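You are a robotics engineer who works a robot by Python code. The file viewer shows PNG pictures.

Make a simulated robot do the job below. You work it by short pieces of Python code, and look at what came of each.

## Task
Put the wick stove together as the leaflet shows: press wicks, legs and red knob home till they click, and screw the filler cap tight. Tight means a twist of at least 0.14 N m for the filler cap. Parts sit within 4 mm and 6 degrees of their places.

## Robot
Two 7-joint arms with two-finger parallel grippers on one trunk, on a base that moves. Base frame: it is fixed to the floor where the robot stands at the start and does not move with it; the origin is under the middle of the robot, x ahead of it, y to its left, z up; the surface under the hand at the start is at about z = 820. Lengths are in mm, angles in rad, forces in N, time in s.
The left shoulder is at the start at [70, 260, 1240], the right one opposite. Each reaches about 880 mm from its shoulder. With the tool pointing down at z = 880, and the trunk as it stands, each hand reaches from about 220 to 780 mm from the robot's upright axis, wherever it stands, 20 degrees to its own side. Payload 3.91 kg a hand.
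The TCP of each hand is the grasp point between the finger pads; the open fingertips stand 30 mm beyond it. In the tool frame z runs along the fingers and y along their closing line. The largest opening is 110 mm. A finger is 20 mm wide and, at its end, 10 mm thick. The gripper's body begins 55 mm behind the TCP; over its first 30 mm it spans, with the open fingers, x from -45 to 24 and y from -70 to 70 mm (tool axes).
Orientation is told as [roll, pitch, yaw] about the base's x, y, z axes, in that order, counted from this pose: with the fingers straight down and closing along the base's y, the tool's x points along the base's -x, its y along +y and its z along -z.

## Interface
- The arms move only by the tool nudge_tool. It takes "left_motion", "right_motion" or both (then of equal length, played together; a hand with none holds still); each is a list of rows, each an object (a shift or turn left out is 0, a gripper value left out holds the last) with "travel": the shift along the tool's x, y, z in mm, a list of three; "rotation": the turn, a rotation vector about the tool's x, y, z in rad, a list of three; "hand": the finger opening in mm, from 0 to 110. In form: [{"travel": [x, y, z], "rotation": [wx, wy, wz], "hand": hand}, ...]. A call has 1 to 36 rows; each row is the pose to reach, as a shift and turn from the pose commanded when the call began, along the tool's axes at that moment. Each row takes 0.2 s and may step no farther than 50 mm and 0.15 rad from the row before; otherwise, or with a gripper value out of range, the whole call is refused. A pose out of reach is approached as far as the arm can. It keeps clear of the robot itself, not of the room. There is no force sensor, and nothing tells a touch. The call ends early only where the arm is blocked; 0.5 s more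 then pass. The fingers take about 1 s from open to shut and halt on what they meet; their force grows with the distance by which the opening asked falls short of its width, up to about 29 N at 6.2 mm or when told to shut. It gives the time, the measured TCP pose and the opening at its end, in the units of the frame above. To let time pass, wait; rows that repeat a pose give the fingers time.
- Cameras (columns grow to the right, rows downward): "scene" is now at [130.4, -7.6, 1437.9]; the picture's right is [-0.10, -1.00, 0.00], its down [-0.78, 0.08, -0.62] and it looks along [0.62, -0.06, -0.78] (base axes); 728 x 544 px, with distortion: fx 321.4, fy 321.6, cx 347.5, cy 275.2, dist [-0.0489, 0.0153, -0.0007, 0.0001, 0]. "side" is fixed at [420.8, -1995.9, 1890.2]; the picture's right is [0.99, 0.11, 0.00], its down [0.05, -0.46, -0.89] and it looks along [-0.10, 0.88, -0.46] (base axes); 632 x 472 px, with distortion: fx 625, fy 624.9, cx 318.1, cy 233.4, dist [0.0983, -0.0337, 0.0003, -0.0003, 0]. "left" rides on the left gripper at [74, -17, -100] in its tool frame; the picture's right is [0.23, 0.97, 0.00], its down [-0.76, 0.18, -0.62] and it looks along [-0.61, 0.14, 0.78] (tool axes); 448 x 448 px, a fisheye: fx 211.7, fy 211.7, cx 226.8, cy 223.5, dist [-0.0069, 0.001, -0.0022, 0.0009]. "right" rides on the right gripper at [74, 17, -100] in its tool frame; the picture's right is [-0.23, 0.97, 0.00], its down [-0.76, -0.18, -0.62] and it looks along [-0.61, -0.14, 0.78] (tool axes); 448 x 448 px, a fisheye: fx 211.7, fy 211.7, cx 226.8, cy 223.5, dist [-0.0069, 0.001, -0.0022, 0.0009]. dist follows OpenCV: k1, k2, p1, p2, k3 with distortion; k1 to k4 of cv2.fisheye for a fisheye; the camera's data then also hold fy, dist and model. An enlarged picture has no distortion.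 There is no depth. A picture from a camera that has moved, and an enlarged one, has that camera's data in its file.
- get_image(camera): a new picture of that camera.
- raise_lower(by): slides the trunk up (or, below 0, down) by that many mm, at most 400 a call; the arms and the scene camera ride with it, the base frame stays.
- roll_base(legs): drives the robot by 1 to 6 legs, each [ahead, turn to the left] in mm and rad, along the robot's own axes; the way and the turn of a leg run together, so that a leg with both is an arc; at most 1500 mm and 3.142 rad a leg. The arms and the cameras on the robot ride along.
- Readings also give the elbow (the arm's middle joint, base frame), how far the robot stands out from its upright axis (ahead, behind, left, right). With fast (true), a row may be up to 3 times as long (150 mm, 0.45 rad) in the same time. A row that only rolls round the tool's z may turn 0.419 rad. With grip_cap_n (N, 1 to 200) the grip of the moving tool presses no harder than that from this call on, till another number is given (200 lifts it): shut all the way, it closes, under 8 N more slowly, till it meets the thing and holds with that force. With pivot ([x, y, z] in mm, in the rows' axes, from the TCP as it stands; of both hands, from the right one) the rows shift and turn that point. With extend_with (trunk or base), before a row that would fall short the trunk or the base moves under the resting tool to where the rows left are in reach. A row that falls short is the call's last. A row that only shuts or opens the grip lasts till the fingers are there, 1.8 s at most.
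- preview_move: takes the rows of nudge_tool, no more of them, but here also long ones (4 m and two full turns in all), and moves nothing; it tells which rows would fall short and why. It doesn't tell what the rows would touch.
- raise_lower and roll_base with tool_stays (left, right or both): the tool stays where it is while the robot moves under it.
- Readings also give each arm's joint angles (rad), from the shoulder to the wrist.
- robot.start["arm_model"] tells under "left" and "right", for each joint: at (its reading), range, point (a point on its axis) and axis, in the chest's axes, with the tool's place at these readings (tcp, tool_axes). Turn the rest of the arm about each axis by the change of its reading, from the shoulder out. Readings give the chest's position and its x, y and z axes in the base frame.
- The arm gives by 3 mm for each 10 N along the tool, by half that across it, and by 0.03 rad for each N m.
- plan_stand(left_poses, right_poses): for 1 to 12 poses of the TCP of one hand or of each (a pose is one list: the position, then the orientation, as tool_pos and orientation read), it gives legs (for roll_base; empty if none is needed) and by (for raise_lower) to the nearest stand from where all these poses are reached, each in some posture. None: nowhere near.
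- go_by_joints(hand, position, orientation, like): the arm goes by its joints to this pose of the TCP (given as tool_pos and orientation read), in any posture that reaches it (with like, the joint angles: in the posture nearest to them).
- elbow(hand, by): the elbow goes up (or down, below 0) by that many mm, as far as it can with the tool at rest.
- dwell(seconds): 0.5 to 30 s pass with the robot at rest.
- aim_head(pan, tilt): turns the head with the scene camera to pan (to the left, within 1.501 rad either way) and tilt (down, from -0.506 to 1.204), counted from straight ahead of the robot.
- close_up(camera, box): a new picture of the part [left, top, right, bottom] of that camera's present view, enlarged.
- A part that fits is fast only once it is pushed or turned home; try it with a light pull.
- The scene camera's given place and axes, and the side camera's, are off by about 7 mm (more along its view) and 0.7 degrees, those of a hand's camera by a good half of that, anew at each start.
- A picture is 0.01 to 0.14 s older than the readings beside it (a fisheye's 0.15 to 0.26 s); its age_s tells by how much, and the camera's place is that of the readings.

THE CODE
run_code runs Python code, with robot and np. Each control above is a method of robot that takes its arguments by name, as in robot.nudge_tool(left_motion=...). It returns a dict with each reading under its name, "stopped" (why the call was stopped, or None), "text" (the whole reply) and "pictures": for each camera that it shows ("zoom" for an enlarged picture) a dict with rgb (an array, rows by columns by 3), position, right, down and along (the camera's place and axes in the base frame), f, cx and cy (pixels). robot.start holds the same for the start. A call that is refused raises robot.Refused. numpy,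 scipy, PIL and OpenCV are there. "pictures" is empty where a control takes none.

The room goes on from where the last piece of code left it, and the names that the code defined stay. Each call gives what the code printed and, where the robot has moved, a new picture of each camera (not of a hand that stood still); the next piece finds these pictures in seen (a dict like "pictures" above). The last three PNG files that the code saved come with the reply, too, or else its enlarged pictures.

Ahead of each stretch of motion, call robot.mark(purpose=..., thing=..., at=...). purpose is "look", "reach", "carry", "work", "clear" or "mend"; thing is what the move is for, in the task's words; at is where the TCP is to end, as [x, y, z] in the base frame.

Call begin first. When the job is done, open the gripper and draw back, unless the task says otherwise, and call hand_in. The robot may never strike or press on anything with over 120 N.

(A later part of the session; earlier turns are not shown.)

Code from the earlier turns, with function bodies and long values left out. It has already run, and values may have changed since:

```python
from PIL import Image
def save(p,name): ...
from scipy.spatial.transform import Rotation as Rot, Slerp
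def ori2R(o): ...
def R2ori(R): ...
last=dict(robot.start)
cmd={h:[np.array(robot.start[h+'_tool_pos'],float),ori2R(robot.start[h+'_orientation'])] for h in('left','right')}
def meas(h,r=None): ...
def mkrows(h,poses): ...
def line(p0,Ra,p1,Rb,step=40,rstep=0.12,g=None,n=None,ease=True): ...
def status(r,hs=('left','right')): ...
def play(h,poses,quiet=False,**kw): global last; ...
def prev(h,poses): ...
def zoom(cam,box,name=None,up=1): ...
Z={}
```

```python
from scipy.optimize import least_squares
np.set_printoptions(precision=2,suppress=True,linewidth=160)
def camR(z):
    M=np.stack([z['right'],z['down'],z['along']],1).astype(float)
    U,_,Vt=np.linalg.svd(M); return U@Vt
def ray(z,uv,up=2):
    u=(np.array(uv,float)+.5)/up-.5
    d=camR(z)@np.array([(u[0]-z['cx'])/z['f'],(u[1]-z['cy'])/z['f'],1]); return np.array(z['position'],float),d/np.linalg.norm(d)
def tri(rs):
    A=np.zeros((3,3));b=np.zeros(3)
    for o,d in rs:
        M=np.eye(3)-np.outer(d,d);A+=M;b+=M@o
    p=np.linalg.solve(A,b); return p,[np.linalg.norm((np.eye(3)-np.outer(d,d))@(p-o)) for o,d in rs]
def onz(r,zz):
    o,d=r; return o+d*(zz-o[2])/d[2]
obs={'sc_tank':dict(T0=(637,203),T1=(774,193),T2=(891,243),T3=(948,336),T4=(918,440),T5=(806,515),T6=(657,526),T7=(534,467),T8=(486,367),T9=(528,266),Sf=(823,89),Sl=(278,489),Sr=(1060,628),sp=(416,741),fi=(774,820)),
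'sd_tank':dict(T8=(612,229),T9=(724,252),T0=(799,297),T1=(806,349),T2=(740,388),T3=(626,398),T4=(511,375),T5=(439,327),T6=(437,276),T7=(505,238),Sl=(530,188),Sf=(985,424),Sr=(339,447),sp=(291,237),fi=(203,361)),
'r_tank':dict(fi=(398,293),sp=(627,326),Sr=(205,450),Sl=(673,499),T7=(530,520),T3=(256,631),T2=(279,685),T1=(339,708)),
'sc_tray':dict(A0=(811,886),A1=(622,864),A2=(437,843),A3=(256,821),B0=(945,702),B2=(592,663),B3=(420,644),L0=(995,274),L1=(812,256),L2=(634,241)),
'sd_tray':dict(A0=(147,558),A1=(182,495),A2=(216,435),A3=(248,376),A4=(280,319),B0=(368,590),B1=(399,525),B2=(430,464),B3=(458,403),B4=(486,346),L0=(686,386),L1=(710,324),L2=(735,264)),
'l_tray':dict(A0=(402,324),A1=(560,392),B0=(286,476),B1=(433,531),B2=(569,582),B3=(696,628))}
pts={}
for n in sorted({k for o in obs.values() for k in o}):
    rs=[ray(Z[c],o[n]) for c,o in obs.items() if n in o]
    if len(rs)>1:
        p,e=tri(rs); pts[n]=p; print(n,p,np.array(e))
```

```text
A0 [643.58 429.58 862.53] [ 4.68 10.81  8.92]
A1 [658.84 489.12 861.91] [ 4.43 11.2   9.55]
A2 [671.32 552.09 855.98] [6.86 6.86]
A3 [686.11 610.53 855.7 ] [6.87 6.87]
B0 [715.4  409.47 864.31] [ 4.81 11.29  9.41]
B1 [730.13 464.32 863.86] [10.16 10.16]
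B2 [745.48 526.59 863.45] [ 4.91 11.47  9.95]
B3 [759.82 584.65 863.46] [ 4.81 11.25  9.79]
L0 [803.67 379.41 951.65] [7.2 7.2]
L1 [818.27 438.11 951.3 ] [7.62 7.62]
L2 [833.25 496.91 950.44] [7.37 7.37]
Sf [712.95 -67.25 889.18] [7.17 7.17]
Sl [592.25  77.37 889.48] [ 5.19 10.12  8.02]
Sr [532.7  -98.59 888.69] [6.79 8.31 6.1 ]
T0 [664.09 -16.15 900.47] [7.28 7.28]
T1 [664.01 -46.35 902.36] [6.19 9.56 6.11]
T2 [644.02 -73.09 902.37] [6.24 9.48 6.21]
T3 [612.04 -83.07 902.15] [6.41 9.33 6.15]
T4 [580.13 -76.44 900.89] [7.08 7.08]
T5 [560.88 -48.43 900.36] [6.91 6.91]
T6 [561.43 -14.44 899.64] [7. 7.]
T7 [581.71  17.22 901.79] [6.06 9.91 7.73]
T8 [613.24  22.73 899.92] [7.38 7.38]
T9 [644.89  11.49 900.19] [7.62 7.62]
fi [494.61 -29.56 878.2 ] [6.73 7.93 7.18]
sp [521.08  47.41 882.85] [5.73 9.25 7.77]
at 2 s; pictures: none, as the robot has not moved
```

```python
camof={'sc_tank':'scene','sc_tray':'scene','sd_tank':'side','sd_tray':'side','r_tank':'right','l_tray':'left','l_tank':'left'}
cams=['scene','side','left','right']
def adj(z,d):
    R=camR(z); return np.array(z['position'],float)+R@d[:3], R@Rot.from_rotvec(d[3:]).as_matrix()
def proj(z,d,P,up=2):
    o,R=adj(z,d); q=(np.atleast_2d(P)-o)@R
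    uv=np.stack([q[:,0]/q[:,2]*z['f']+z['cx'],q[:,1]/q[:,2]*z['f']+z['cy']],1)
    return (uv+.5)*up-.5
def ray2(z,d,uv,up=2):
    o,R=adj(z,d); u=(np.array(uv,float)+.5)/up-.5
    v=R@np.array([(u[0]-z['cx'])/z['f'],(u[1]-z['cy'])/z['f'],1]); return o,v/np.linalg.norm(v)
names=list(pts)
sig={'scene':[4,4,7,.007,.007,.007],'side':[4,4,7,.007,.007,.007],'left':[2.3,2.3,4,.004,.004,.004],'right':[2.3,2.3,4,.004,.004,.004]}
def res(x):
    D={c:x[6*i:6*i+6] for i,c in enumerate(cams)}; Pn={n:x[24+3*i:27+3*i] for i,n in enumerate(names)}
    r=[D[c]/sig[c] for c in cams]
    for k,o in obs.items():
        for n,uv in o.items():
            if n in Pn: r.append((proj(Z[k],D[camof[k]],Pn[n])[0]-uv)/1.5)
    for g in (['T%d'%i for i in range(10)],['Sf','Sl','Sr'],[n for n in names if n[0] in 'AB'],['L0','L1','L2']):
        zz=np.array([Pn[n][2] for n in g]); r.append((zz-zz.mean())/.2)
    return np.concatenate(r)
x0=np.concatenate([np.zeros(24)]+[pts[n] for n in names])
s=least_squares(res,x0,x_scale='jac'); print(s.cost,len(s.fun))
D={c:s.x[6*i:6*i+6] for i,c in enumerate(cams)}; pts={n:s.x[24+3*i:27+3*i] for i,n in enumerate(names)}
for c in cams: print(c,D[c][:3],np.degrees(D[c][3:]))
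for n in names: print(n,pts[n])
T=np.array([pts['T%d'%i] for i in range(10)]);c=T.mean(0);print(c,np.linalg.norm(T-c,axis=1))
for n in ['Sf','Sl','Sr','fi','sp']: print(n,np.linalg.norm((pts[n]-c)[:2]),np.degrees(np.arctan2(*(pts[n]-c)[1::-1])))
print(np.sqrt(np.diag(np.linalg.inv(s.jac.T@s.jac)))[24:30])
```

```text
13.942814318230491 178
scene [-0.67  2.01  3.34] [ 0.22 -0.12  0.7 ]
side [ 0.95 -0.79  1.95] [0.44 0.14 0.09]
left [ 1.69 -1.45 -2.16] [-0.01  0.16  0.14]
right [-1.39  2.35  2.19] [-0.18 -0.11 -0.04]
A0 [642.4  428.26 875.99]
A1 [657.65 486.61 875.95]
A2 [672.6  544.34 875.9 ]
A3 [687.71 601.98 875.93]
B0 [714.75 409.43 875.95]
B1 [729.87 467.34 875.96]
B2 [745.21 525.24 875.9 ]
B3 [760.03 582.99 875.93]
L0 [805.05 376.01 966.4 ]
L1 [820.02 434.25 966.44]
L2 [835.03 492.   966.4 ]
Sf [712.43 -63.96 900.18]
Sl [592.4  75.4 900.2]
Sr [531.96 -97.88 900.2 ]
T0 [663.71 -13.32 912.36]
T1 [663.07 -46.85 912.39]
T2 [642.9  -73.19 912.41]
T3 [610.95 -82.88 912.43]
T4 [579.68 -71.9  912.4 ]
T5 [560.54 -44.23 912.41]
T6 [561.15 -10.92 912.37]
T7 [581.54  15.87 912.42]
T8 [613.18  25.35 912.43]
T9 [644.74  14.09 912.41]
fi [494.76 -30.17 890.39]
sp [521.5   45.66 894.45]
[612.15 -28.8  912.4 ] [53.84 54.03 54.   54.1  53.96 53.86 54.04 54.14 54.16 53.87]
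Sf 106.2692342722882 -19.323316717555365
Sl 106.05687350467079 100.73234460938565
Sr 105.84562055800613 -139.25442160871398
fi 117.39110256400004 -179.3304278144944
sp 117.30817379394978 140.6021351155131
[2.59 2.55 2.9  2.66 2.78 2.91]
at 2 s; pictures: none, as the robot has not moved
```

```python
Z['sd_all']=zoom('side',[180,0,632,472],'a.png',2)
Z['sc_all']=zoom('scene',[0,100,660,544],'b.png',2)
Z['sd_cap']=zoom('side',[470,140,575,218],'c.png',2)
```

```text
at 2 s; pictures: a.png, b.png, c.png
```

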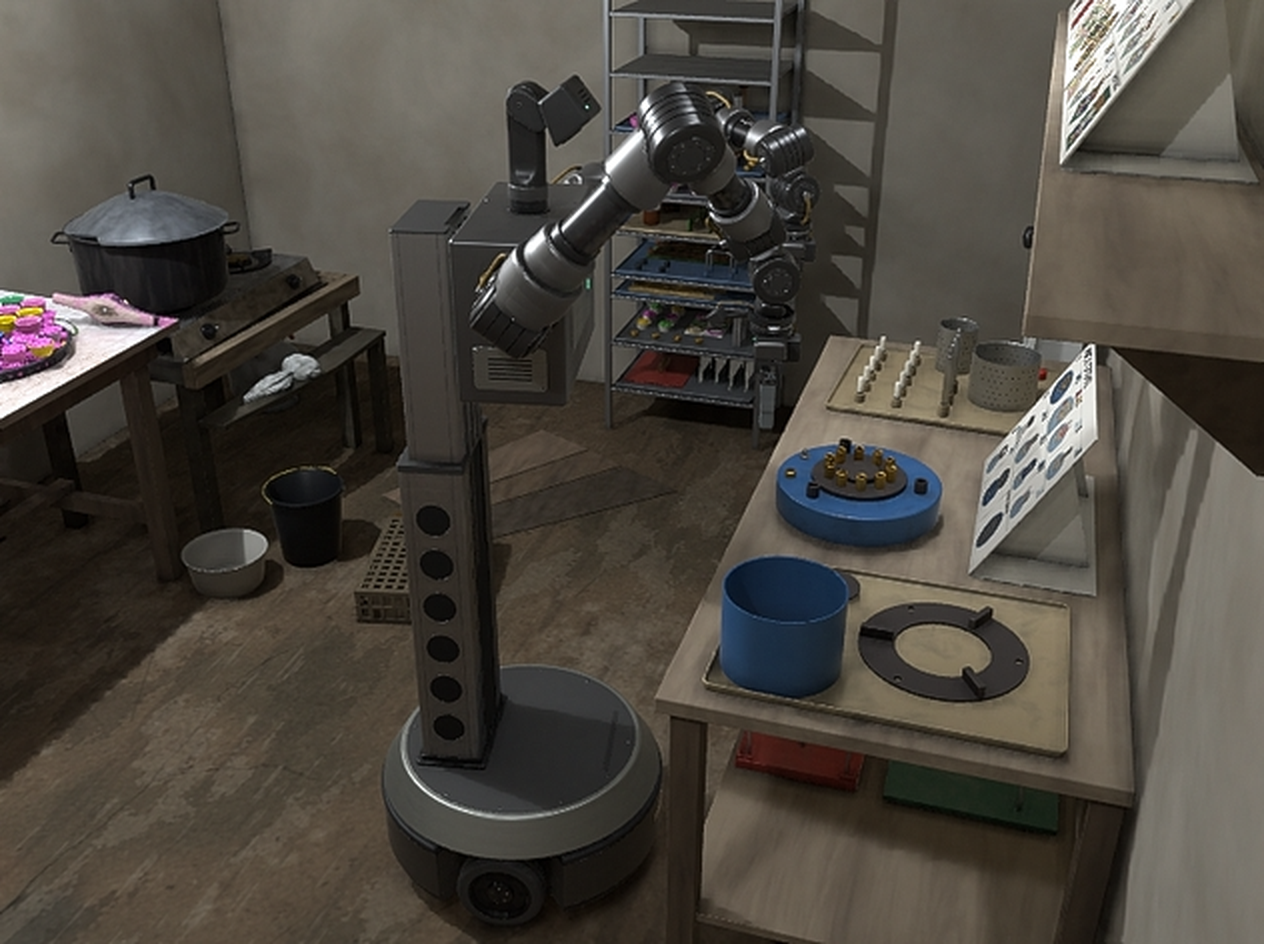

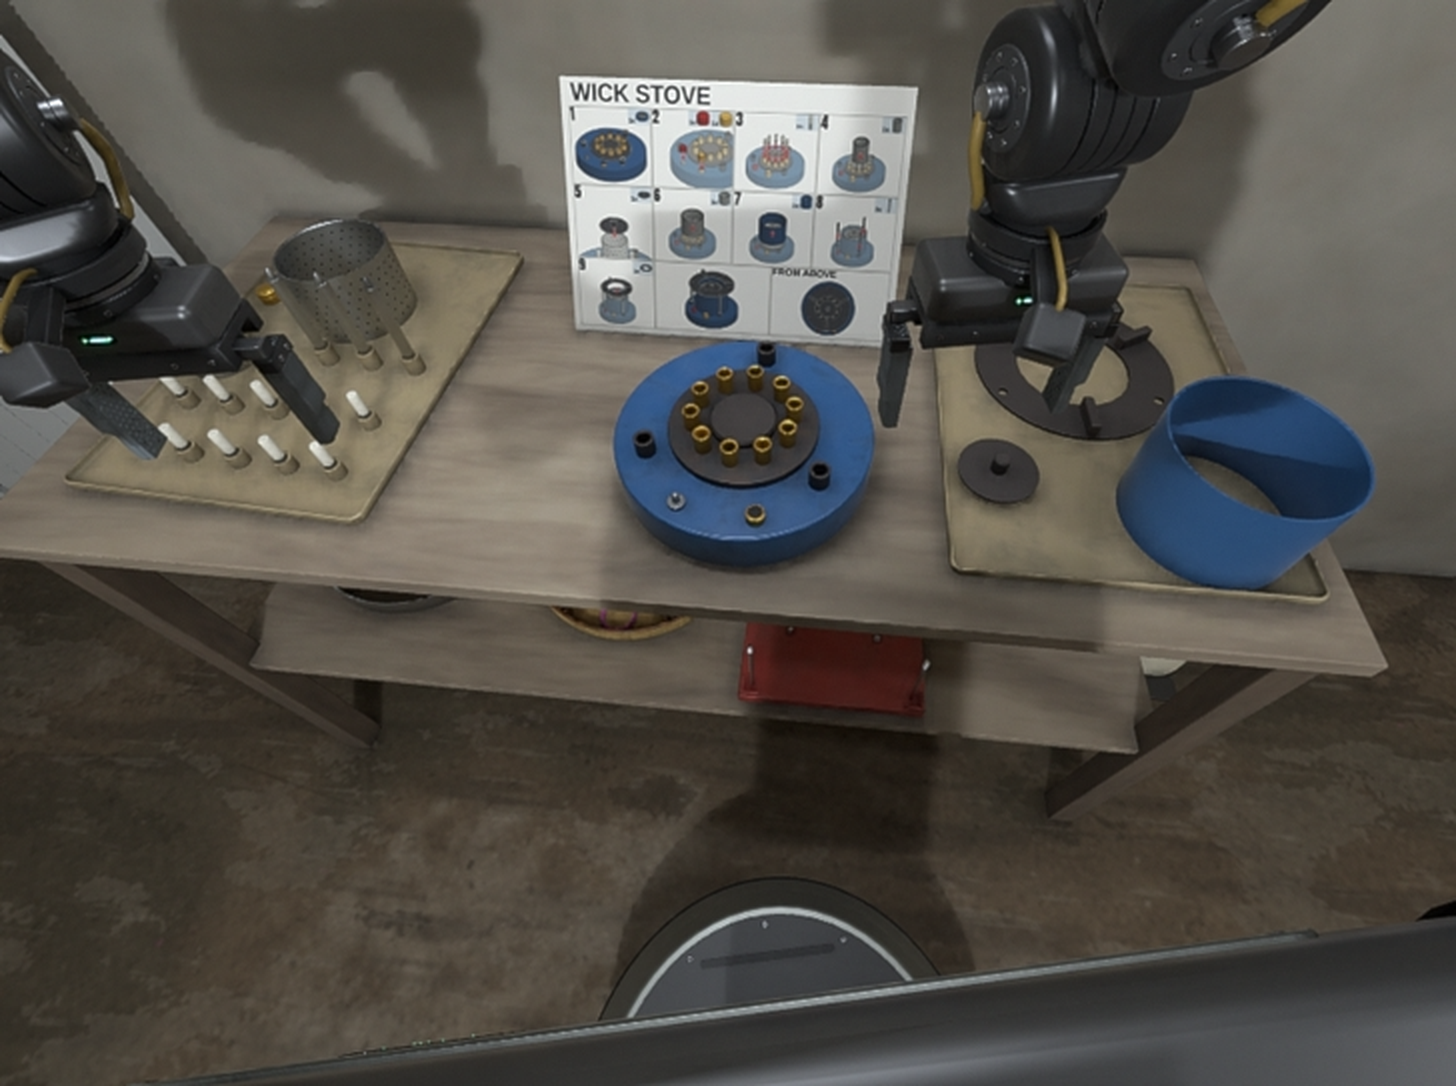

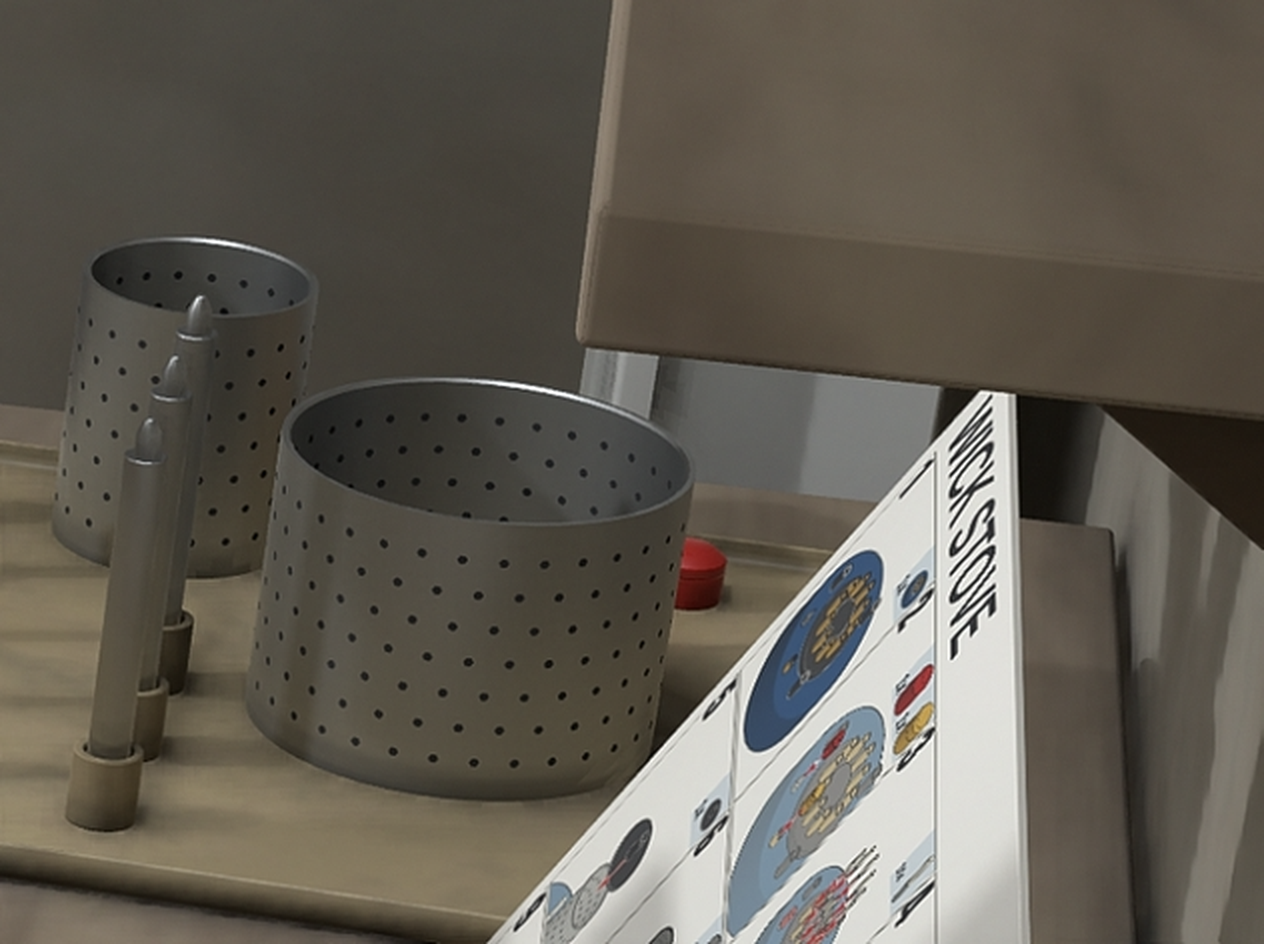

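```python
camof.update(sd_all='side',sc_all='scene',sd_cap='side')
def RY(k,uv): return ray2(Z[k],D[camof[k]],uv)
def T2(*a):
    p,e=tri([RY(k,uv) for k,uv in a]); return p,np.round(e,1)
print('table front right',T2(('sd_all',(657,696)),('sc_all',(1386,664))))
print('table back right',T2(('sd_all',(1133,792)),('sc_all',(1196,261))))
print('table back left',T2(('sd_cap',(1110,530)),('sc_all',(274,217))))
print('table front left',onz(RY('sd_all',(830,336)),820), 'front edge', onz(RY('sc_all',(0,551)),820))
print('lower shelf front right',T2(('sd_all',(702,914)),('sc_all',(1137,748))))
print('leaflet top left',T2(('sd_all',(1090,344)),('sc_all',(559,76))),'top right',T2(('sd_all',(1098,440)),('sc_all',(917,87))),'bot left',onz(RY('sc_all',(576,330)),825),onz(RY('sc_all',(891,345)),825))
print('holder A0 base',T2(('sd_tray',(137,692)),('sc_tray',(890,985))))
print('holder A0 top',T2(('sd_tray',(139,650)),('sc_tray',(868,959))))
print('holder L0 top',T2(('sd_tray',(641,718)),('sc_tray',(1155,562))))
print('L0 shoulder',T2(('sd_tray',(681,424)),('sc_tray',(1009,305))))
for zz in (835,840,845):
    print(zz,'cap',onz(RY('sc_tray',(628,316)),zz),'knob',onz(RY('sd_cap',(697,550)),zz))
def circfit(k,uvs,zz):
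    p=np.array([onz(RY(k,u),zz) for u in uvs])[:,:2]
    A=np.c_[2*p,np.ones(len(p))]; s=np.linalg.lstsq(A,(p**2).sum(1),rcond=None)[0]; r=np.sqrt(s[2]+s[0]**2+s[1]**2)
    return s[:2],r,np.abs(np.linalg.norm(p-s[:2],axis=1)-r).max()
for zz in (915,920,925,930):
    print(zz,'outer',circfit('sd_cap',[(281,432),(694,470),(460,377),(520,524),(350,389),(620,410),(360,496),(640,510)],zz),circfit('sc_tray',[(654,210),(760,288),(900,268),(1030,200),(1070,120),(940,58),(800,85)],zz))
    print(zz,'inner',circfit('sd_cap',[(83,270),(318,287),(195,236),(230,319),(130,306),(270,250)],zz))
```

```text
table front right (array([ 312.09, -592.42,  820.2 ]), array([1.3, 1.3]))
table back right (array([ 912.28, -721.01,  821.07]), array([1.1, 1.1]))
table back left (array([1203.16,  689.49,  816.99]), array([0.3, 0.3]))
table front left [595.28 806.3  820.  ] front edge [581.74 759.71 820.  ]
lower shelf front right (array([ 372.63, -563.56,  386.13]), array([13.2, 13.2]))
leaflet top left (array([1003.47,  148.62, 1081.01]), array([5.4, 5.4])) top right (array([ 926.49, -261.9 , 1083.94]), array([0.5, 0.5])) bot left [857.86 179.17 825.  ] [ 779.97 -234.03  825.  ]
holder A0 base (array([643.63, 430.26, 826.17]), array([0.7, 0.7]))
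holder A0 top (array([642.42, 429.12, 841.71]), array([0., 0.]))
holder L0 top (array([804.37, 376.88, 847.66]), array([0., 0.]))
L0 shoulder (array([805.65, 377.48, 953.41]), array([0.6, 0.6]))
835 cap [983.3  617.93 835.  ] knob [1038.88  608.41  835.  ]
840 cap [976.19 612.71 840.  ] knob [1035.95  596.08  840.  ]
845 cap [969.08 607.49 845.  ] knob [1033.03  583.75  845.  ]
915 outer (array([936.72, 493.84]), np.float64(66.7626067012198), np.float64(2.3525977894501864)) (array([946.9 , 479.64]), np.float64(68.36166089375311), np.float64(0.759909363377588))
915 inner (array([860.37, 651.73]), np.float64(42.077087147803866), np.float64(1.1766841544104167))
920 outer (array([934.07, 481.08]), np.float64(66.42023560718603), np.float64(2.3405332293894503)) (array([939.04, 474.95]), np.float64(67.70323929854557), np.float64(0.7525903379291066))
920 inner (array([858.12, 638.16]), np.float64(41.86130800028694), np.float64(1.1706498987144371))
925 outer (array([931.43, 468.32]), np.float64(66.07786451313538), np.float64(2.3284686693104817)) (array([931.19, 470.25]), np.float64(67.04481770335597), np.float64(0.7452713124986445))
925 inner (array([855.87, 624.6 ]), np.float64(41.64552885275538), np.float64(1.1646156429931551))
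930 outer (array([928.79, 455.57]), np.float64(65.73549341909548), np.float64(2.316404109245852)) (array([923.34, 465.56]), np.float64(66.38639610815238), np.float64(0.7379522870546964))
930 inner (array([853.62, 611.03]), np.float64(41.42974970523848), np.float64(1.1585813872937223))
at 2 s; pictures: none, as the robot has not moved
```

```python
AM=robot.start['arm_model']
def rv2m(a,t):
    K=np.array([[0,-a[2],a[1]],[a[2],0,-a[0]],[-a[1],a[0],0]]); return np.eye(3)+np.sin(t)*K+(1-np.cos(t))*K@K
class Arm:
    def __init__(s,h):
        m=AM[h]; s.at=np.array(m['at']); s.lim=np.array(m['range']); s.pt=np.array(m['point'],float); s.ax=np.array(m['axis'],float); s.ax/=np.linalg.norm(s.ax,axis=1)[:,None]
        s.tcp=np.array(m['tcp'],float); U,_,V=np.linalg.svd(np.array(m['tool_axes']).T); s.R=U@V
    def fk(s,q,jac=False):
        R=np.eye(3);t=np.zeros(3);P=[];A=[]
        for i in range(7):
            P.append(R@s.pt[i]+t);A.append(R@s.ax[i])
            Ri=rv2m(s.ax[i],q[i]-s.at[i]); t=t+R@(s.pt[i]-Ri@s.pt[i]); R=R@Ri
        p=R@s.tcp+t; Rt=R@s.R; P=np.array(P);A=np.array(A)
        if jac: return p,Rt,np.vstack([np.cross(A,p-P).T,A.T]),P
        return p,Rt,P
    def ik(s,p,R,q0,it=60,center=0.0):
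        q=np.array(q0,float); mid=s.lim.mean(1); half=(s.lim[:,1]-s.lim[:,0])/2
        for k in range(it):
            pp,RR,J,_=s.fk(q,True); e=np.r_[(p-pp)/300,Rot.from_matrix(R@RR.T).as_rotvec()]; J=J.copy(); J[:3]/=300
            if np.linalg.norm(e)<1e-4 and (center==0 or k>it*0.6): break
            Jp=J.T@np.linalg.inv(J@J.T+1e-4*np.eye(6)); dq=Jp@e
            if center and k<it*0.6:
                u=(q-mid)/half; dq+=(np.eye(7)-np.linalg.pinv(J)@J)@(-center*u**5/half)
            n=np.abs(dq).max()
            if n>.3: dq*=.3/n
            q=np.clip(q+dq,s.lim[:,0],s.lim[:,1])
        pp,RR,P=s.fk(q); return q,np.linalg.norm(pp-p)+300*Rot.from_matrix(R@RR.T).magnitude(),P
    def margin(s,q): return np.minimum(q-s.lim[:,0],s.lim[:,1]-q)
arms={h:Arm(h) for h in('left','right')}
p,R,P=arms['right'].fk(last['right_joint angles']); print(p+np.array(last['chest position']),R2ori(R),last['right_tool_pos'])
def Rz(a): return Rot.from_euler('z',a).as_matrix()
def tochest(stand,p,R):
    x,y,psi,zc=stand; Q=Rz(psi); return Q.T@(np.array(p,float)-[x,y,zc]),Q.T@R
def chk(h,stand,p,yaw,q0=None):
    a=arms[h]; pc,Rc=tochest(stand,p,ori2R([0,0,yaw]))
    q0=np.array(a.at if q0 is None else q0,float)
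    q,e,P=a.ik(pc,Rc,q0,center=.5)
    return q,e,P@Rz(stand[2]).T+np.array([stand[0],stand[1],stand[3]])
tu=np.array([np.cos(np.radians(-11.4)),np.sin(np.radians(-11.4))]);tv=np.array([-tu[1],tu[0]])
def uvstand(u,v,dpsi,z=1239.5):
    xy=u*tu+v*tv; return (xy[0],xy[1],np.radians(dpsi-11.4),z)
tg=dict(knob=(1036,596,858),cap=(975,612,858),capup=(975,612,1010),spin=(521,46,915),fill=(495,-30,912),A0=(642,428,884),A0up=(642,428,970),A4=(703,660,884),B0=(715,409,884),tank=(612,-29,960),inner=(856,625,935),outer=(931,470,935),tankup=(612,-29,1120))
for st in [uvstand(115,290,-30),uvstand(115,330,-20),uvstand(115,250,-40),uvstand(70,220,-12)]:
    print('stand',np.round(st,2))
    for n,p in tg.items():
        sh=Rz(st[2])@np.array([70,260,0])+[st[0],st[1],0]; az=np.arctan2(p[1]-sh[1],p[0]-sh[0])
        q,e,P=chk('left',st,p,az-1.3)
        print(' ',n,'az %.2f dist %.0f err %.1f'%(az,np.hypot(p[1]-sh[1],p[0]-sh[0]),e),q,'marg %.2f'%arms['left'].margin(q).min(),'elb',np.round(P[3]))
```

```text
[ 446.55 -181.87 1100.82] [-0.  0.  0.] [447.1, -182.8, 1100.9]
stand [ 170.05  261.55   -0.72 1239.5 ]
  knob az 0.28 dist 668 err 114.9 [ 1.06  0.92 -2.57  0.03 -0.    1.34  1.84] marg 0.00 elb [ 736.  496. 1098.]
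  cap az 0.33 dist 615 err 0.0 [ 1.37  1.15 -2.08  0.53 -1.1   0.54  0.86] marg 0.37 elb [ 745.  547. 1190.]
  capup az 0.33 dist 615 err 0.0 [ 1.98  1.19 -2.37  0.61 -1.45  0.42  0.71] marg 0.01 elb [ 738.  565. 1283.]
  spin az -1.24 dist 386 err 0.0 [ 1.75  0.1  -2.05  2.04 -1.08 -0.04  1.64] marg 0.39 elb [ 684.  171. 1294.]
  fill az -1.35 dist 452 err 0.0 [ 1.73 -0.07 -2.02  1.76 -1.09  0.07  1.46] marg 0.33 elb [ 639.  124. 1284.]
  A0 az 0.07 dist 248 err 0.0 [ 1.36  1.47 -1.82  2.48 -1.29 -0.38  2.03] marg 0.03 elb [ 690.  647. 1217.]
  A0up az 0.07 dist 248 err 89.8 [ 1.85  1.53 -1.87  2.51 -1.47 -0.02  2.19] marg 0.00 elb [ 679.  662. 1244.]
  A4 az 0.68 dist 397 err 0.0 [ 0.85  1.98 -1.66  1.97 -0.77 -0.02  1.64] marg 0.54 elb [ 561.  742. 1319.]
  B0 az -0.00 dist 321 err 0.0 [ 1.47  1.42 -1.85  2.23 -1.28 -0.24  1.76] marg 0.19 elb [ 703.  631. 1222.]
  tank az -1.11 dist 490 err 0.0 [ 1.83  0.11 -2.07  1.64 -1.09  0.23  1.4 ] marg 0.38 elb [ 682.  177. 1323.]
  inner az 0.44 dist 509 err 0.0 [ 0.83  1.7  -1.13  1.47 -1.29  0.11  1.24] marg 0.18 elb [ 640.  698. 1263.]
  outer az 0.11 dist 540 err 0.0 [ 1.79  1.27 -2.07  1.29 -1.31  0.14  1.12] marg 0.15 elb [ 731.  584. 1256.]
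  tankup az -1.11 dist 490 err 0.0 [ 2.19  0.11 -2.08  1.65 -1.09  0.58  1.41] marg 0.38 elb [ 641.  211. 1448.]
stand [ 177.96  300.76   -0.55 1239.5 ]
  knob az 0.16 dist 672 err 205.1 [ 1.2   0.64 -2.57  0.03  0.    1.37  1.84] marg 0.00 elb [ 725.  522. 1101.]
  cap az 0.21 dist 615 err 0.0 [ 1.45  0.85 -2.18  0.53 -1.1   0.54  0.86] marg 0.37 elb [ 738.  577. 1189.]
  capup az 0.21 dist 615 err 0.0 [ 1.89  0.9  -2.39  0.72 -1.33  0.55  0.83] marg 0.13 elb [ 730.  601. 1297.]
  spin az -1.25 dist 464 err 0.0 [ 1.73 -0.16 -2.    1.71 -1.1   0.09  1.42] marg 0.25 elb [ 641.  221. 1284.]
  fill az -1.34 dist 530 err 0.0 [ 1.68 -0.35 -1.98  1.36 -1.15  0.19  1.21] marg 0.05 elb [ 585.  172. 1265.]
  A0 az -0.21 dist 275 err 0.0 [ 1.64  1.   -2.13  2.39 -1.19 -0.33  1.92] marg 0.13 elb [ 725.  628. 1240.]
  A0up az -0.21 dist 275 err 6.8 [ 2.02  0.99 -2.23  2.51 -1.22 -0.08  2.04] marg 0.00 elb [ 713.  634. 1320.]
  A4 az 0.48 dist 373 err 0.0 [ 0.97  1.69 -1.42  2.04 -1.13 -0.13  1.62] marg 0.33 elb [ 561.  816. 1253.]
  B0 az -0.22 dist 350 err 0.0 [ 1.65  0.99 -2.06  2.12 -1.18 -0.18  1.68] marg 0.29 elb [ 727.  623. 1243.]
  tank az -1.14 dist 568 err 0.0 [ 1.79 -0.24 -2.07  1.19 -1.13  0.39  1.15] marg 0.16 elb [ 616.  202. 1302.]
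  inner az 0.28 dist 502 err 0.0 [ 1.81  1.35 -2.03  1.5  -1.35  0.07  1.24] marg 0.12 elb [ 656.  739. 1252.]
  outer az -0.03 dist 558 err 0.0 [ 1.75  0.89 -2.13  1.2  -1.22  0.26  1.11] marg 0.25 elb [ 737.  591. 1270.]
  tankup az -1.14 dist 568 err 0.0 [ 2.15 -0.25 -2.12  1.23 -1.08  0.76  1.19] marg 0.15 elb [ 575.  223. 1424.]
stand [ 162.15  222.34   -0.9  1239.5 ]
  knob az 0.40 dist 681 err 41.1 [ 0.8   1.23 -2.38  0.13  0.03  1.23  1.86] marg 0.10 elb [ 738.  478. 1121.]
  cap az 0.46 dist 632 err 0.0 [ 1.11  1.35 -2.13  0.41 -0.89  0.82  1.03] marg 0.38 elb [ 749.  488. 1177.]
  capup az 0.46 dist 632 err 26.6 [ 1.19  1.47  0.2   0.03 -1.33 -1.38 -0.09] marg 0.00 elb [ 729.  533. 1256.]
  spin az -1.20 dist 305 err 0.0 [ 1.76  0.35 -2.13  2.34 -1.09 -0.19  1.86] marg 0.18 elb [ 715.  112. 1293.]
  fill az -1.34 dist 370 err 0.0 [ 1.75  0.19 -2.07  2.09 -1.08 -0.07  1.67] marg 0.39 elb [ 677.   66. 1291.]
  A0 az 0.40 dist 253 err 0.0 [ 0.68  1.89 -1.56  2.45 -0.78 -0.42  1.95] marg 0.07 elb [ 662.  604. 1309.]
  A0up az 0.40 dist 253 err 46.9 [ 0.39  2.15 -1.18  2.51 -0.72 -0.21  2.03] marg 0.00 elb [ 632.  584. 1413.]
  A4 az 0.84 dist 442 err 0.0 [ 1.02  2.2  -2.01  1.81 -0.64  0.12  1.61] marg 0.37 elb [ 551.  670. 1332.]
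  B0 az 0.25 dist 316 err 0.0 [ 0.8   1.82 -1.44  2.25 -0.96 -0.23  1.79] marg 0.27 elb [ 676.  596. 1286.]
  tank az -1.06 dist 412 err 0.0 [ 1.87  0.44 -2.1   1.98 -1.11  0.09  1.6 ] marg 0.36 elb [ 730.  148. 1328.]
  inner az 0.58 dist 536 err 0.0 [ 0.69  1.96 -1.5   1.43 -0.84  0.39  1.39] marg 0.61 elb [ 648.  611. 1328.]
  outer az 0.26 dist 540 err 0.0 [ 1.21  1.61 -1.4   1.25 -1.4   0.07  1.08] marg 0.07 elb [ 715.  555. 1240.]
  tankup az -1.06 dist 412 err 0.0 [ 2.26  0.44 -2.1   1.99 -1.13  0.48  1.61] marg 0.34 elb [ 692.  193. 1453.]
stand [ 112.1   201.82   -0.41 1239.5 ]
  knob az 0.24 dist 778 err 285.9 [ 1.4   0.72 -2.57  0.33 -0.01  1.17  1.84] marg 0.00 elb [ 637.  517. 1164.]
  cap az 0.28 dist 723 err 262.1 [ 1.42  0.73 -2.57  0.33 -0.01  1.15  1.82] marg 0.00 elb [ 636.  521. 1169.]
  capup az 0.28 dist 723 err 380.3 [ 1.75  0.76 -2.57  0.34  0.    1.39  1.82] marg 0.00 elb [ 641.  526. 1266.]
  spin az -0.99 dist 439 err 0.0 [ 1.74 -0.01 -2.03  1.82 -1.08  0.05  1.5 ] marg 0.38 elb [ 611.  235. 1289.]
  fill az -1.12 dist 492 err 0.0 [ 1.71 -0.21 -2.    1.57 -1.12  0.13  1.34] marg 0.19 elb [ 571.  172. 1276.]
  A0 az 0.04 dist 363 err 0.0 [ 1.63  1.12 -2.03  2.07 -1.2  -0.16  1.64] marg 0.26 elb [ 586.  637. 1238.]
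  A0up az 0.04 dist 363 err 0.0 [ 2.    1.12 -2.18  2.18 -1.29  0.03  1.73] marg 0.18 elb [ 575.  643. 1302.]
  A4 az 0.53 dist 490 err 0.0 [ 1.44  1.46 -1.76  1.51 -1.25  0.01  1.25] marg 0.22 elb [ 491.  728. 1225.]
  B0 az -0.01 dist 435 err 0.0 [ 1.64  0.99 -2.03  1.78 -1.17 -0.04  1.44] marg 0.29 elb [ 611.  598. 1243.]
  tank az -0.93 dist 553 err 0.0 [ 1.8  -0.13 -2.07  1.29 -1.11  0.35  1.21] marg 0.27 elb [ 584.  197. 1308.]
  inner az 0.35 dist 614 err 0.0 [ 1.67  0.93 -2.21  0.68 -1.25  0.47  0.84] marg 0.22 elb [ 620.  579. 1247.]
  outer az 0.09 dist 654 err 114.4 [ 1.59  0.47 -2.57  0.37 -0.88  1.05  1.06] marg 0.00 elb [ 658.  420. 1219.]
  tankup az -0.93 dist 553 err 0.0 [ 2.15 -0.15 -2.12  1.32 -1.09  0.71  1.23] marg 0.25 elb [ 539.  211. 1430.]
at 2 s; pictures: none, as the robot has not moved
```

```python
Z['sc_rt']=zoom('scene',[425,190,635,345],None); Z['sd_rt']=zoom('side',[355,265,545,385],'a.png',2); Z['r_rt']=zoom('right',[70,130,220,280],None)
camof.update(sc_rt='scene',sd_rt='side',r_rt='right')
save(Z['sc_rt'],'b.png'); Image.open('b.png').resize((1456,1086),Image.LANCZOS).save('b.png')
for n,uv in dict(crate_fr=(410,622),crate_fl=(357,620),crate_back=(440,540),rack_l=(610,425),rack_r=(757,443),bucket=(310,560),otherleg=(172,580),wallcorner=(930,420)).items():
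    print(n,onz(RY('sd_all',uv),0))
for st in [uvstand(112,370,-45),uvstand(112,350,-50)]:
    print('stand',np.round(st,2))
    for n,p,yaw in [('knob',(1036,596,858),.2),('knobup',(1036,596,1000),.2),('cap',(975,612,858),.59),('capup',(975,612,1010),.59),('mid',(800,350,1030),-.5),('spin',(521,46,915),-1.3),('fill',(495,-30,912),-1.3),('fillup',(495,-30,1000),-1.3)]:
        for zc in (1239.5,):
            q,e,P=chk('left',st[:3]+(zc,),p,yaw)
            print(' ',n,'err %.1f'%e,q,'marg %.2f'%arms['left'].margin(q).min(),'elb',np.round(P[3]))
print(robot.plan_stand(left_poses=[[1036,596,858,0,0,.2],[975,612,858,0,0,.59],[521,46,915,0,0,-1.3],[495,-30,912,0,0,-1.3]])['text'])
```

```text
crate_fr [-445.77  727.11    0.  ]
crate_fl [-587.76  720.78   -0.  ]
crate_back [-468.73 1155.35    0.  ]
rack_l [ -66.27 2000.43    0.  ]
rack_r [ 447.52 1912.73    0.  ]
bucket [-811.85 1003.36    0.  ]
otherleg [-1159.17   856.88     0.  ]
wallcorner [1051.18 2166.17    0.  ]
stand [ 182.92  340.56   -0.98 1239.5 ]
  knob err 0.0 [ 1.22  1.3  -2.04  0.45 -1.05  0.65  2.11] marg 0.42 elb [ 799.  529. 1183.]
  knobup err 3.9 [ 1.99  1.32 -2.46  0.4  -1.47  0.49  1.81] marg 0.00 elb [ 802.  531. 1264.]
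  cap err 0.0 [ 1.07  1.62 -1.71  1.06 -1.01  0.32  2.68] marg 0.32 elb [ 759.  629. 1230.]
  capup err 0.0 [ 0.23  1.91 -0.85  1.24 -1.1   0.5   2.75] marg 0.25 elb [ 739.  632. 1346.]
  mid err 71.3 [ 2.63  1.43 -2.51  2.18 -1.47  0.16  2.74] marg 0.00 elb [ 779.  585. 1289.]
  spin err 0.0 [ 1.72  0.26 -2.03  2.02 -1.13 -0.04  2.97] marg 0.03 elb [ 701.  156. 1283.]
  fill err 0.0 [ 1.68  0.1  -1.98  1.72 -1.16  0.06  2.86] marg 0.14 elb [ 655.  116. 1270.]
  fillup err 0.0 [ 1.9   0.11 -1.97  1.8  -1.14  0.24  2.93] marg 0.07 elb [ 649.  131. 1351.]
stand [ 178.97  320.96   -1.07 1239.5 ]
  knob err 0.0 [ 0.97  1.4  -1.98  0.42 -0.9   0.81  2.18] marg 0.38 elb [ 797.  501. 1178.]
  knobup err 62.5 [ 1.23  1.52  0.04  0.03 -1.31 -1.26  1.06] marg 0.00 elb [ 786.  540. 1262.]
  cap err 0.0 [ 1.22  1.72 -2.01  1.01 -0.9   0.43  2.66] marg 0.34 elb [ 758.  593. 1237.]
  capup err 0.0 [ 0.51  1.95 -1.22  1.17 -1.06  0.56  2.67] marg 0.34 elb [ 736.  598. 1345.]
  mid err 0.0 [ 0.18  2.07 -0.53  2.23 -1.02  0.2   2.68] marg 0.28 elb [ 737.  550. 1410.]
  spin err 20.6 [ 1.7   0.4  -2.02  2.18 -1.18 -0.12  3.  ] marg 0.00 elb [ 719.  128. 1274.]
  fill err 0.0 [ 1.7   0.24 -2.01  1.9  -1.15 -0.01  2.97] marg 0.03 elb [ 674.   87. 1275.]
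  fillup err 9.3 [ 1.88  0.27 -1.93  1.98 -1.2   0.17  3.  ] marg 0.00 elb [ 675.  104. 1344.]
legs: [[0.0, 0.983], [540.8, 0.0], [0.0, -2.03]]
by: -100.0
at 2 s; pictures: scene, side, a.png, b.png
```

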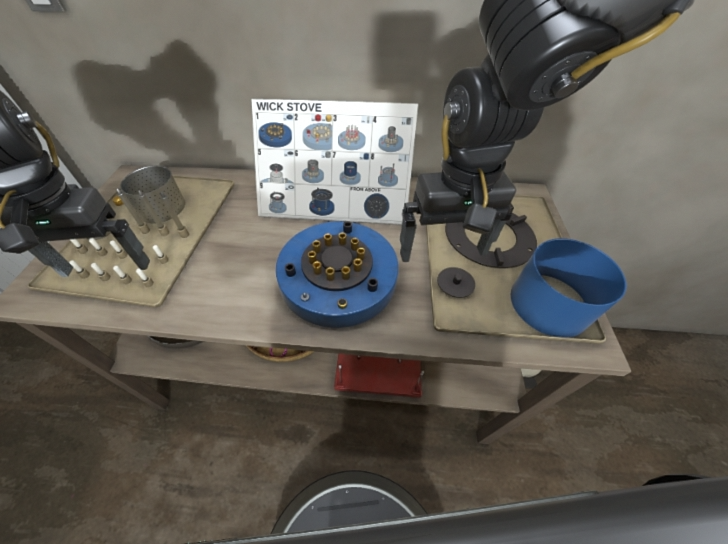

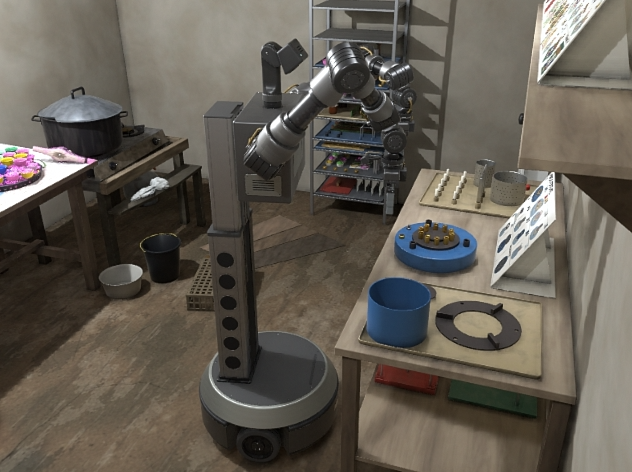

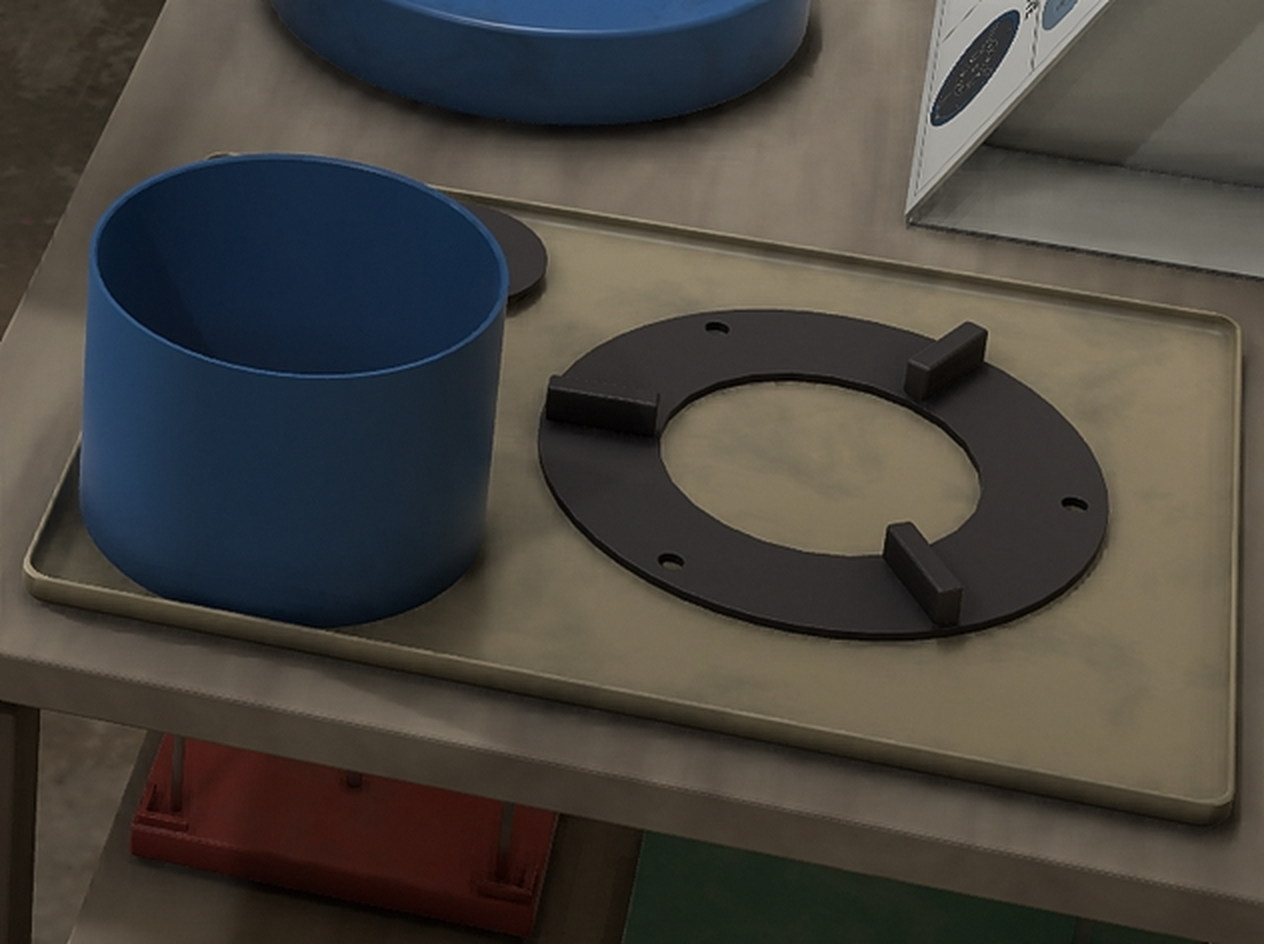

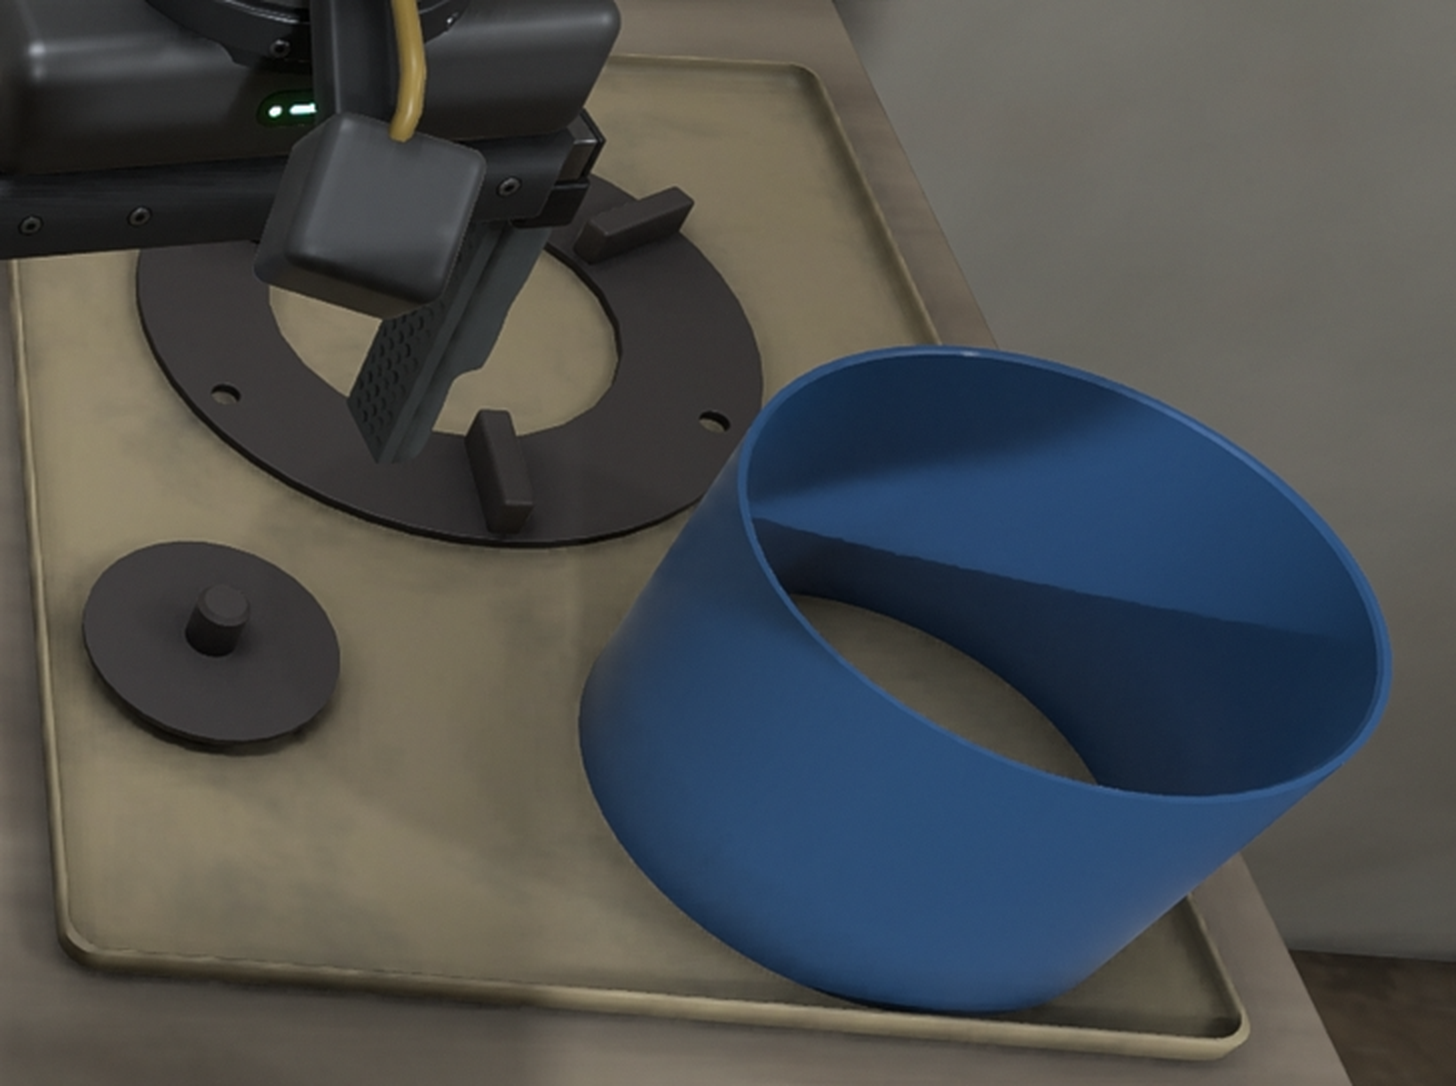

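```python
def shot(key,cam,box,name=None,up=2):
    r=robot.close_up(camera=cam,box=[float(b) for b in box]); z=dict(r['pictures']['zoom']); z['cam']=cam; z['read']={k:last[k] for k in last if k not in('pictures','text','arm_model')}
    Z[key]=z; camof[key]=cam
    if name: show(key,name,up)
    return z
def show(key,name,up=2,gamma=1):
    a=np.asarray(Z[key]['rgb']).astype(np.float32)
    if gamma!=1: a=255*(a/255)**gamma
    im=Image.fromarray(a.astype(np.uint8)); im.resize((im.width*up,im.height*up),Image.LANCZOS).save(name)
shot('lf1','left',[85,155,160,230]); show('lf1','a.png',2,.6)
shot('lf2','left',[275,190,350,265]); show('lf2','b.png',2,.6)
shot('sf','scene',[25,200,160,300]); show('sf','c.png',2,.7)
for k in('lf1','lf2'): print({a:b for a,b in Z[k].items() if a not in('rgb','read')})
print(last['left_tool_pos'],last['left_orientation'])
r=robot.get_image(camera='left'); print(r.keys()); print({a:b for a,b in r['pictures']['left'].items() if a!='rgb'})
```

```text
{'position': array([ 411.4,  320.6, 1193.3]), 'right': array([-0.23,  0.97,  0.  ]), 'down': array([0.76, 0.18, 0.62]), 'along': array([ 0.61,  0.14, -0.78]), 'f': 883.3, 'cx': 736.3, 'cy': 385.5, 'age_s': 0.248, 'cam': 'left'}
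{'position': array([ 411.4,  320.6, 1193.3]), 'right': array([-0.23,  0.97,  0.  ]), 'down': array([0.76, 0.18, 0.62]), 'along': array([ 0.61,  0.14, -0.78]), 'f': 1021.1, 'cx': -236.8, 'cy': 200.8, 'age_s': 0.248, 'cam': 'left'}
[484.7, 337.5, 1093.7] [0.0, 0.0, -0.002]
dict_keys(['stopped', 'text', 'taken', 'pictures'])
{'position': array([ 411.4,  320.6, 1193.3]), 'right': array([-0.23,  0.97,  0.  ]), 'down': array([0.76, 0.18, 0.62]), 'along': array([ 0.61,  0.14, -0.78]), 'f': 211.7, 'cx': 226.8, 'cy': 223.5, 'fy': 211.7, 'dist': array([-0.01,  0.  , -0.  ,  0.  ]), 'model': 'fisheye', 'age_s': 0.248}
at 2 s; pictures: a.png, b.png, c.png
```

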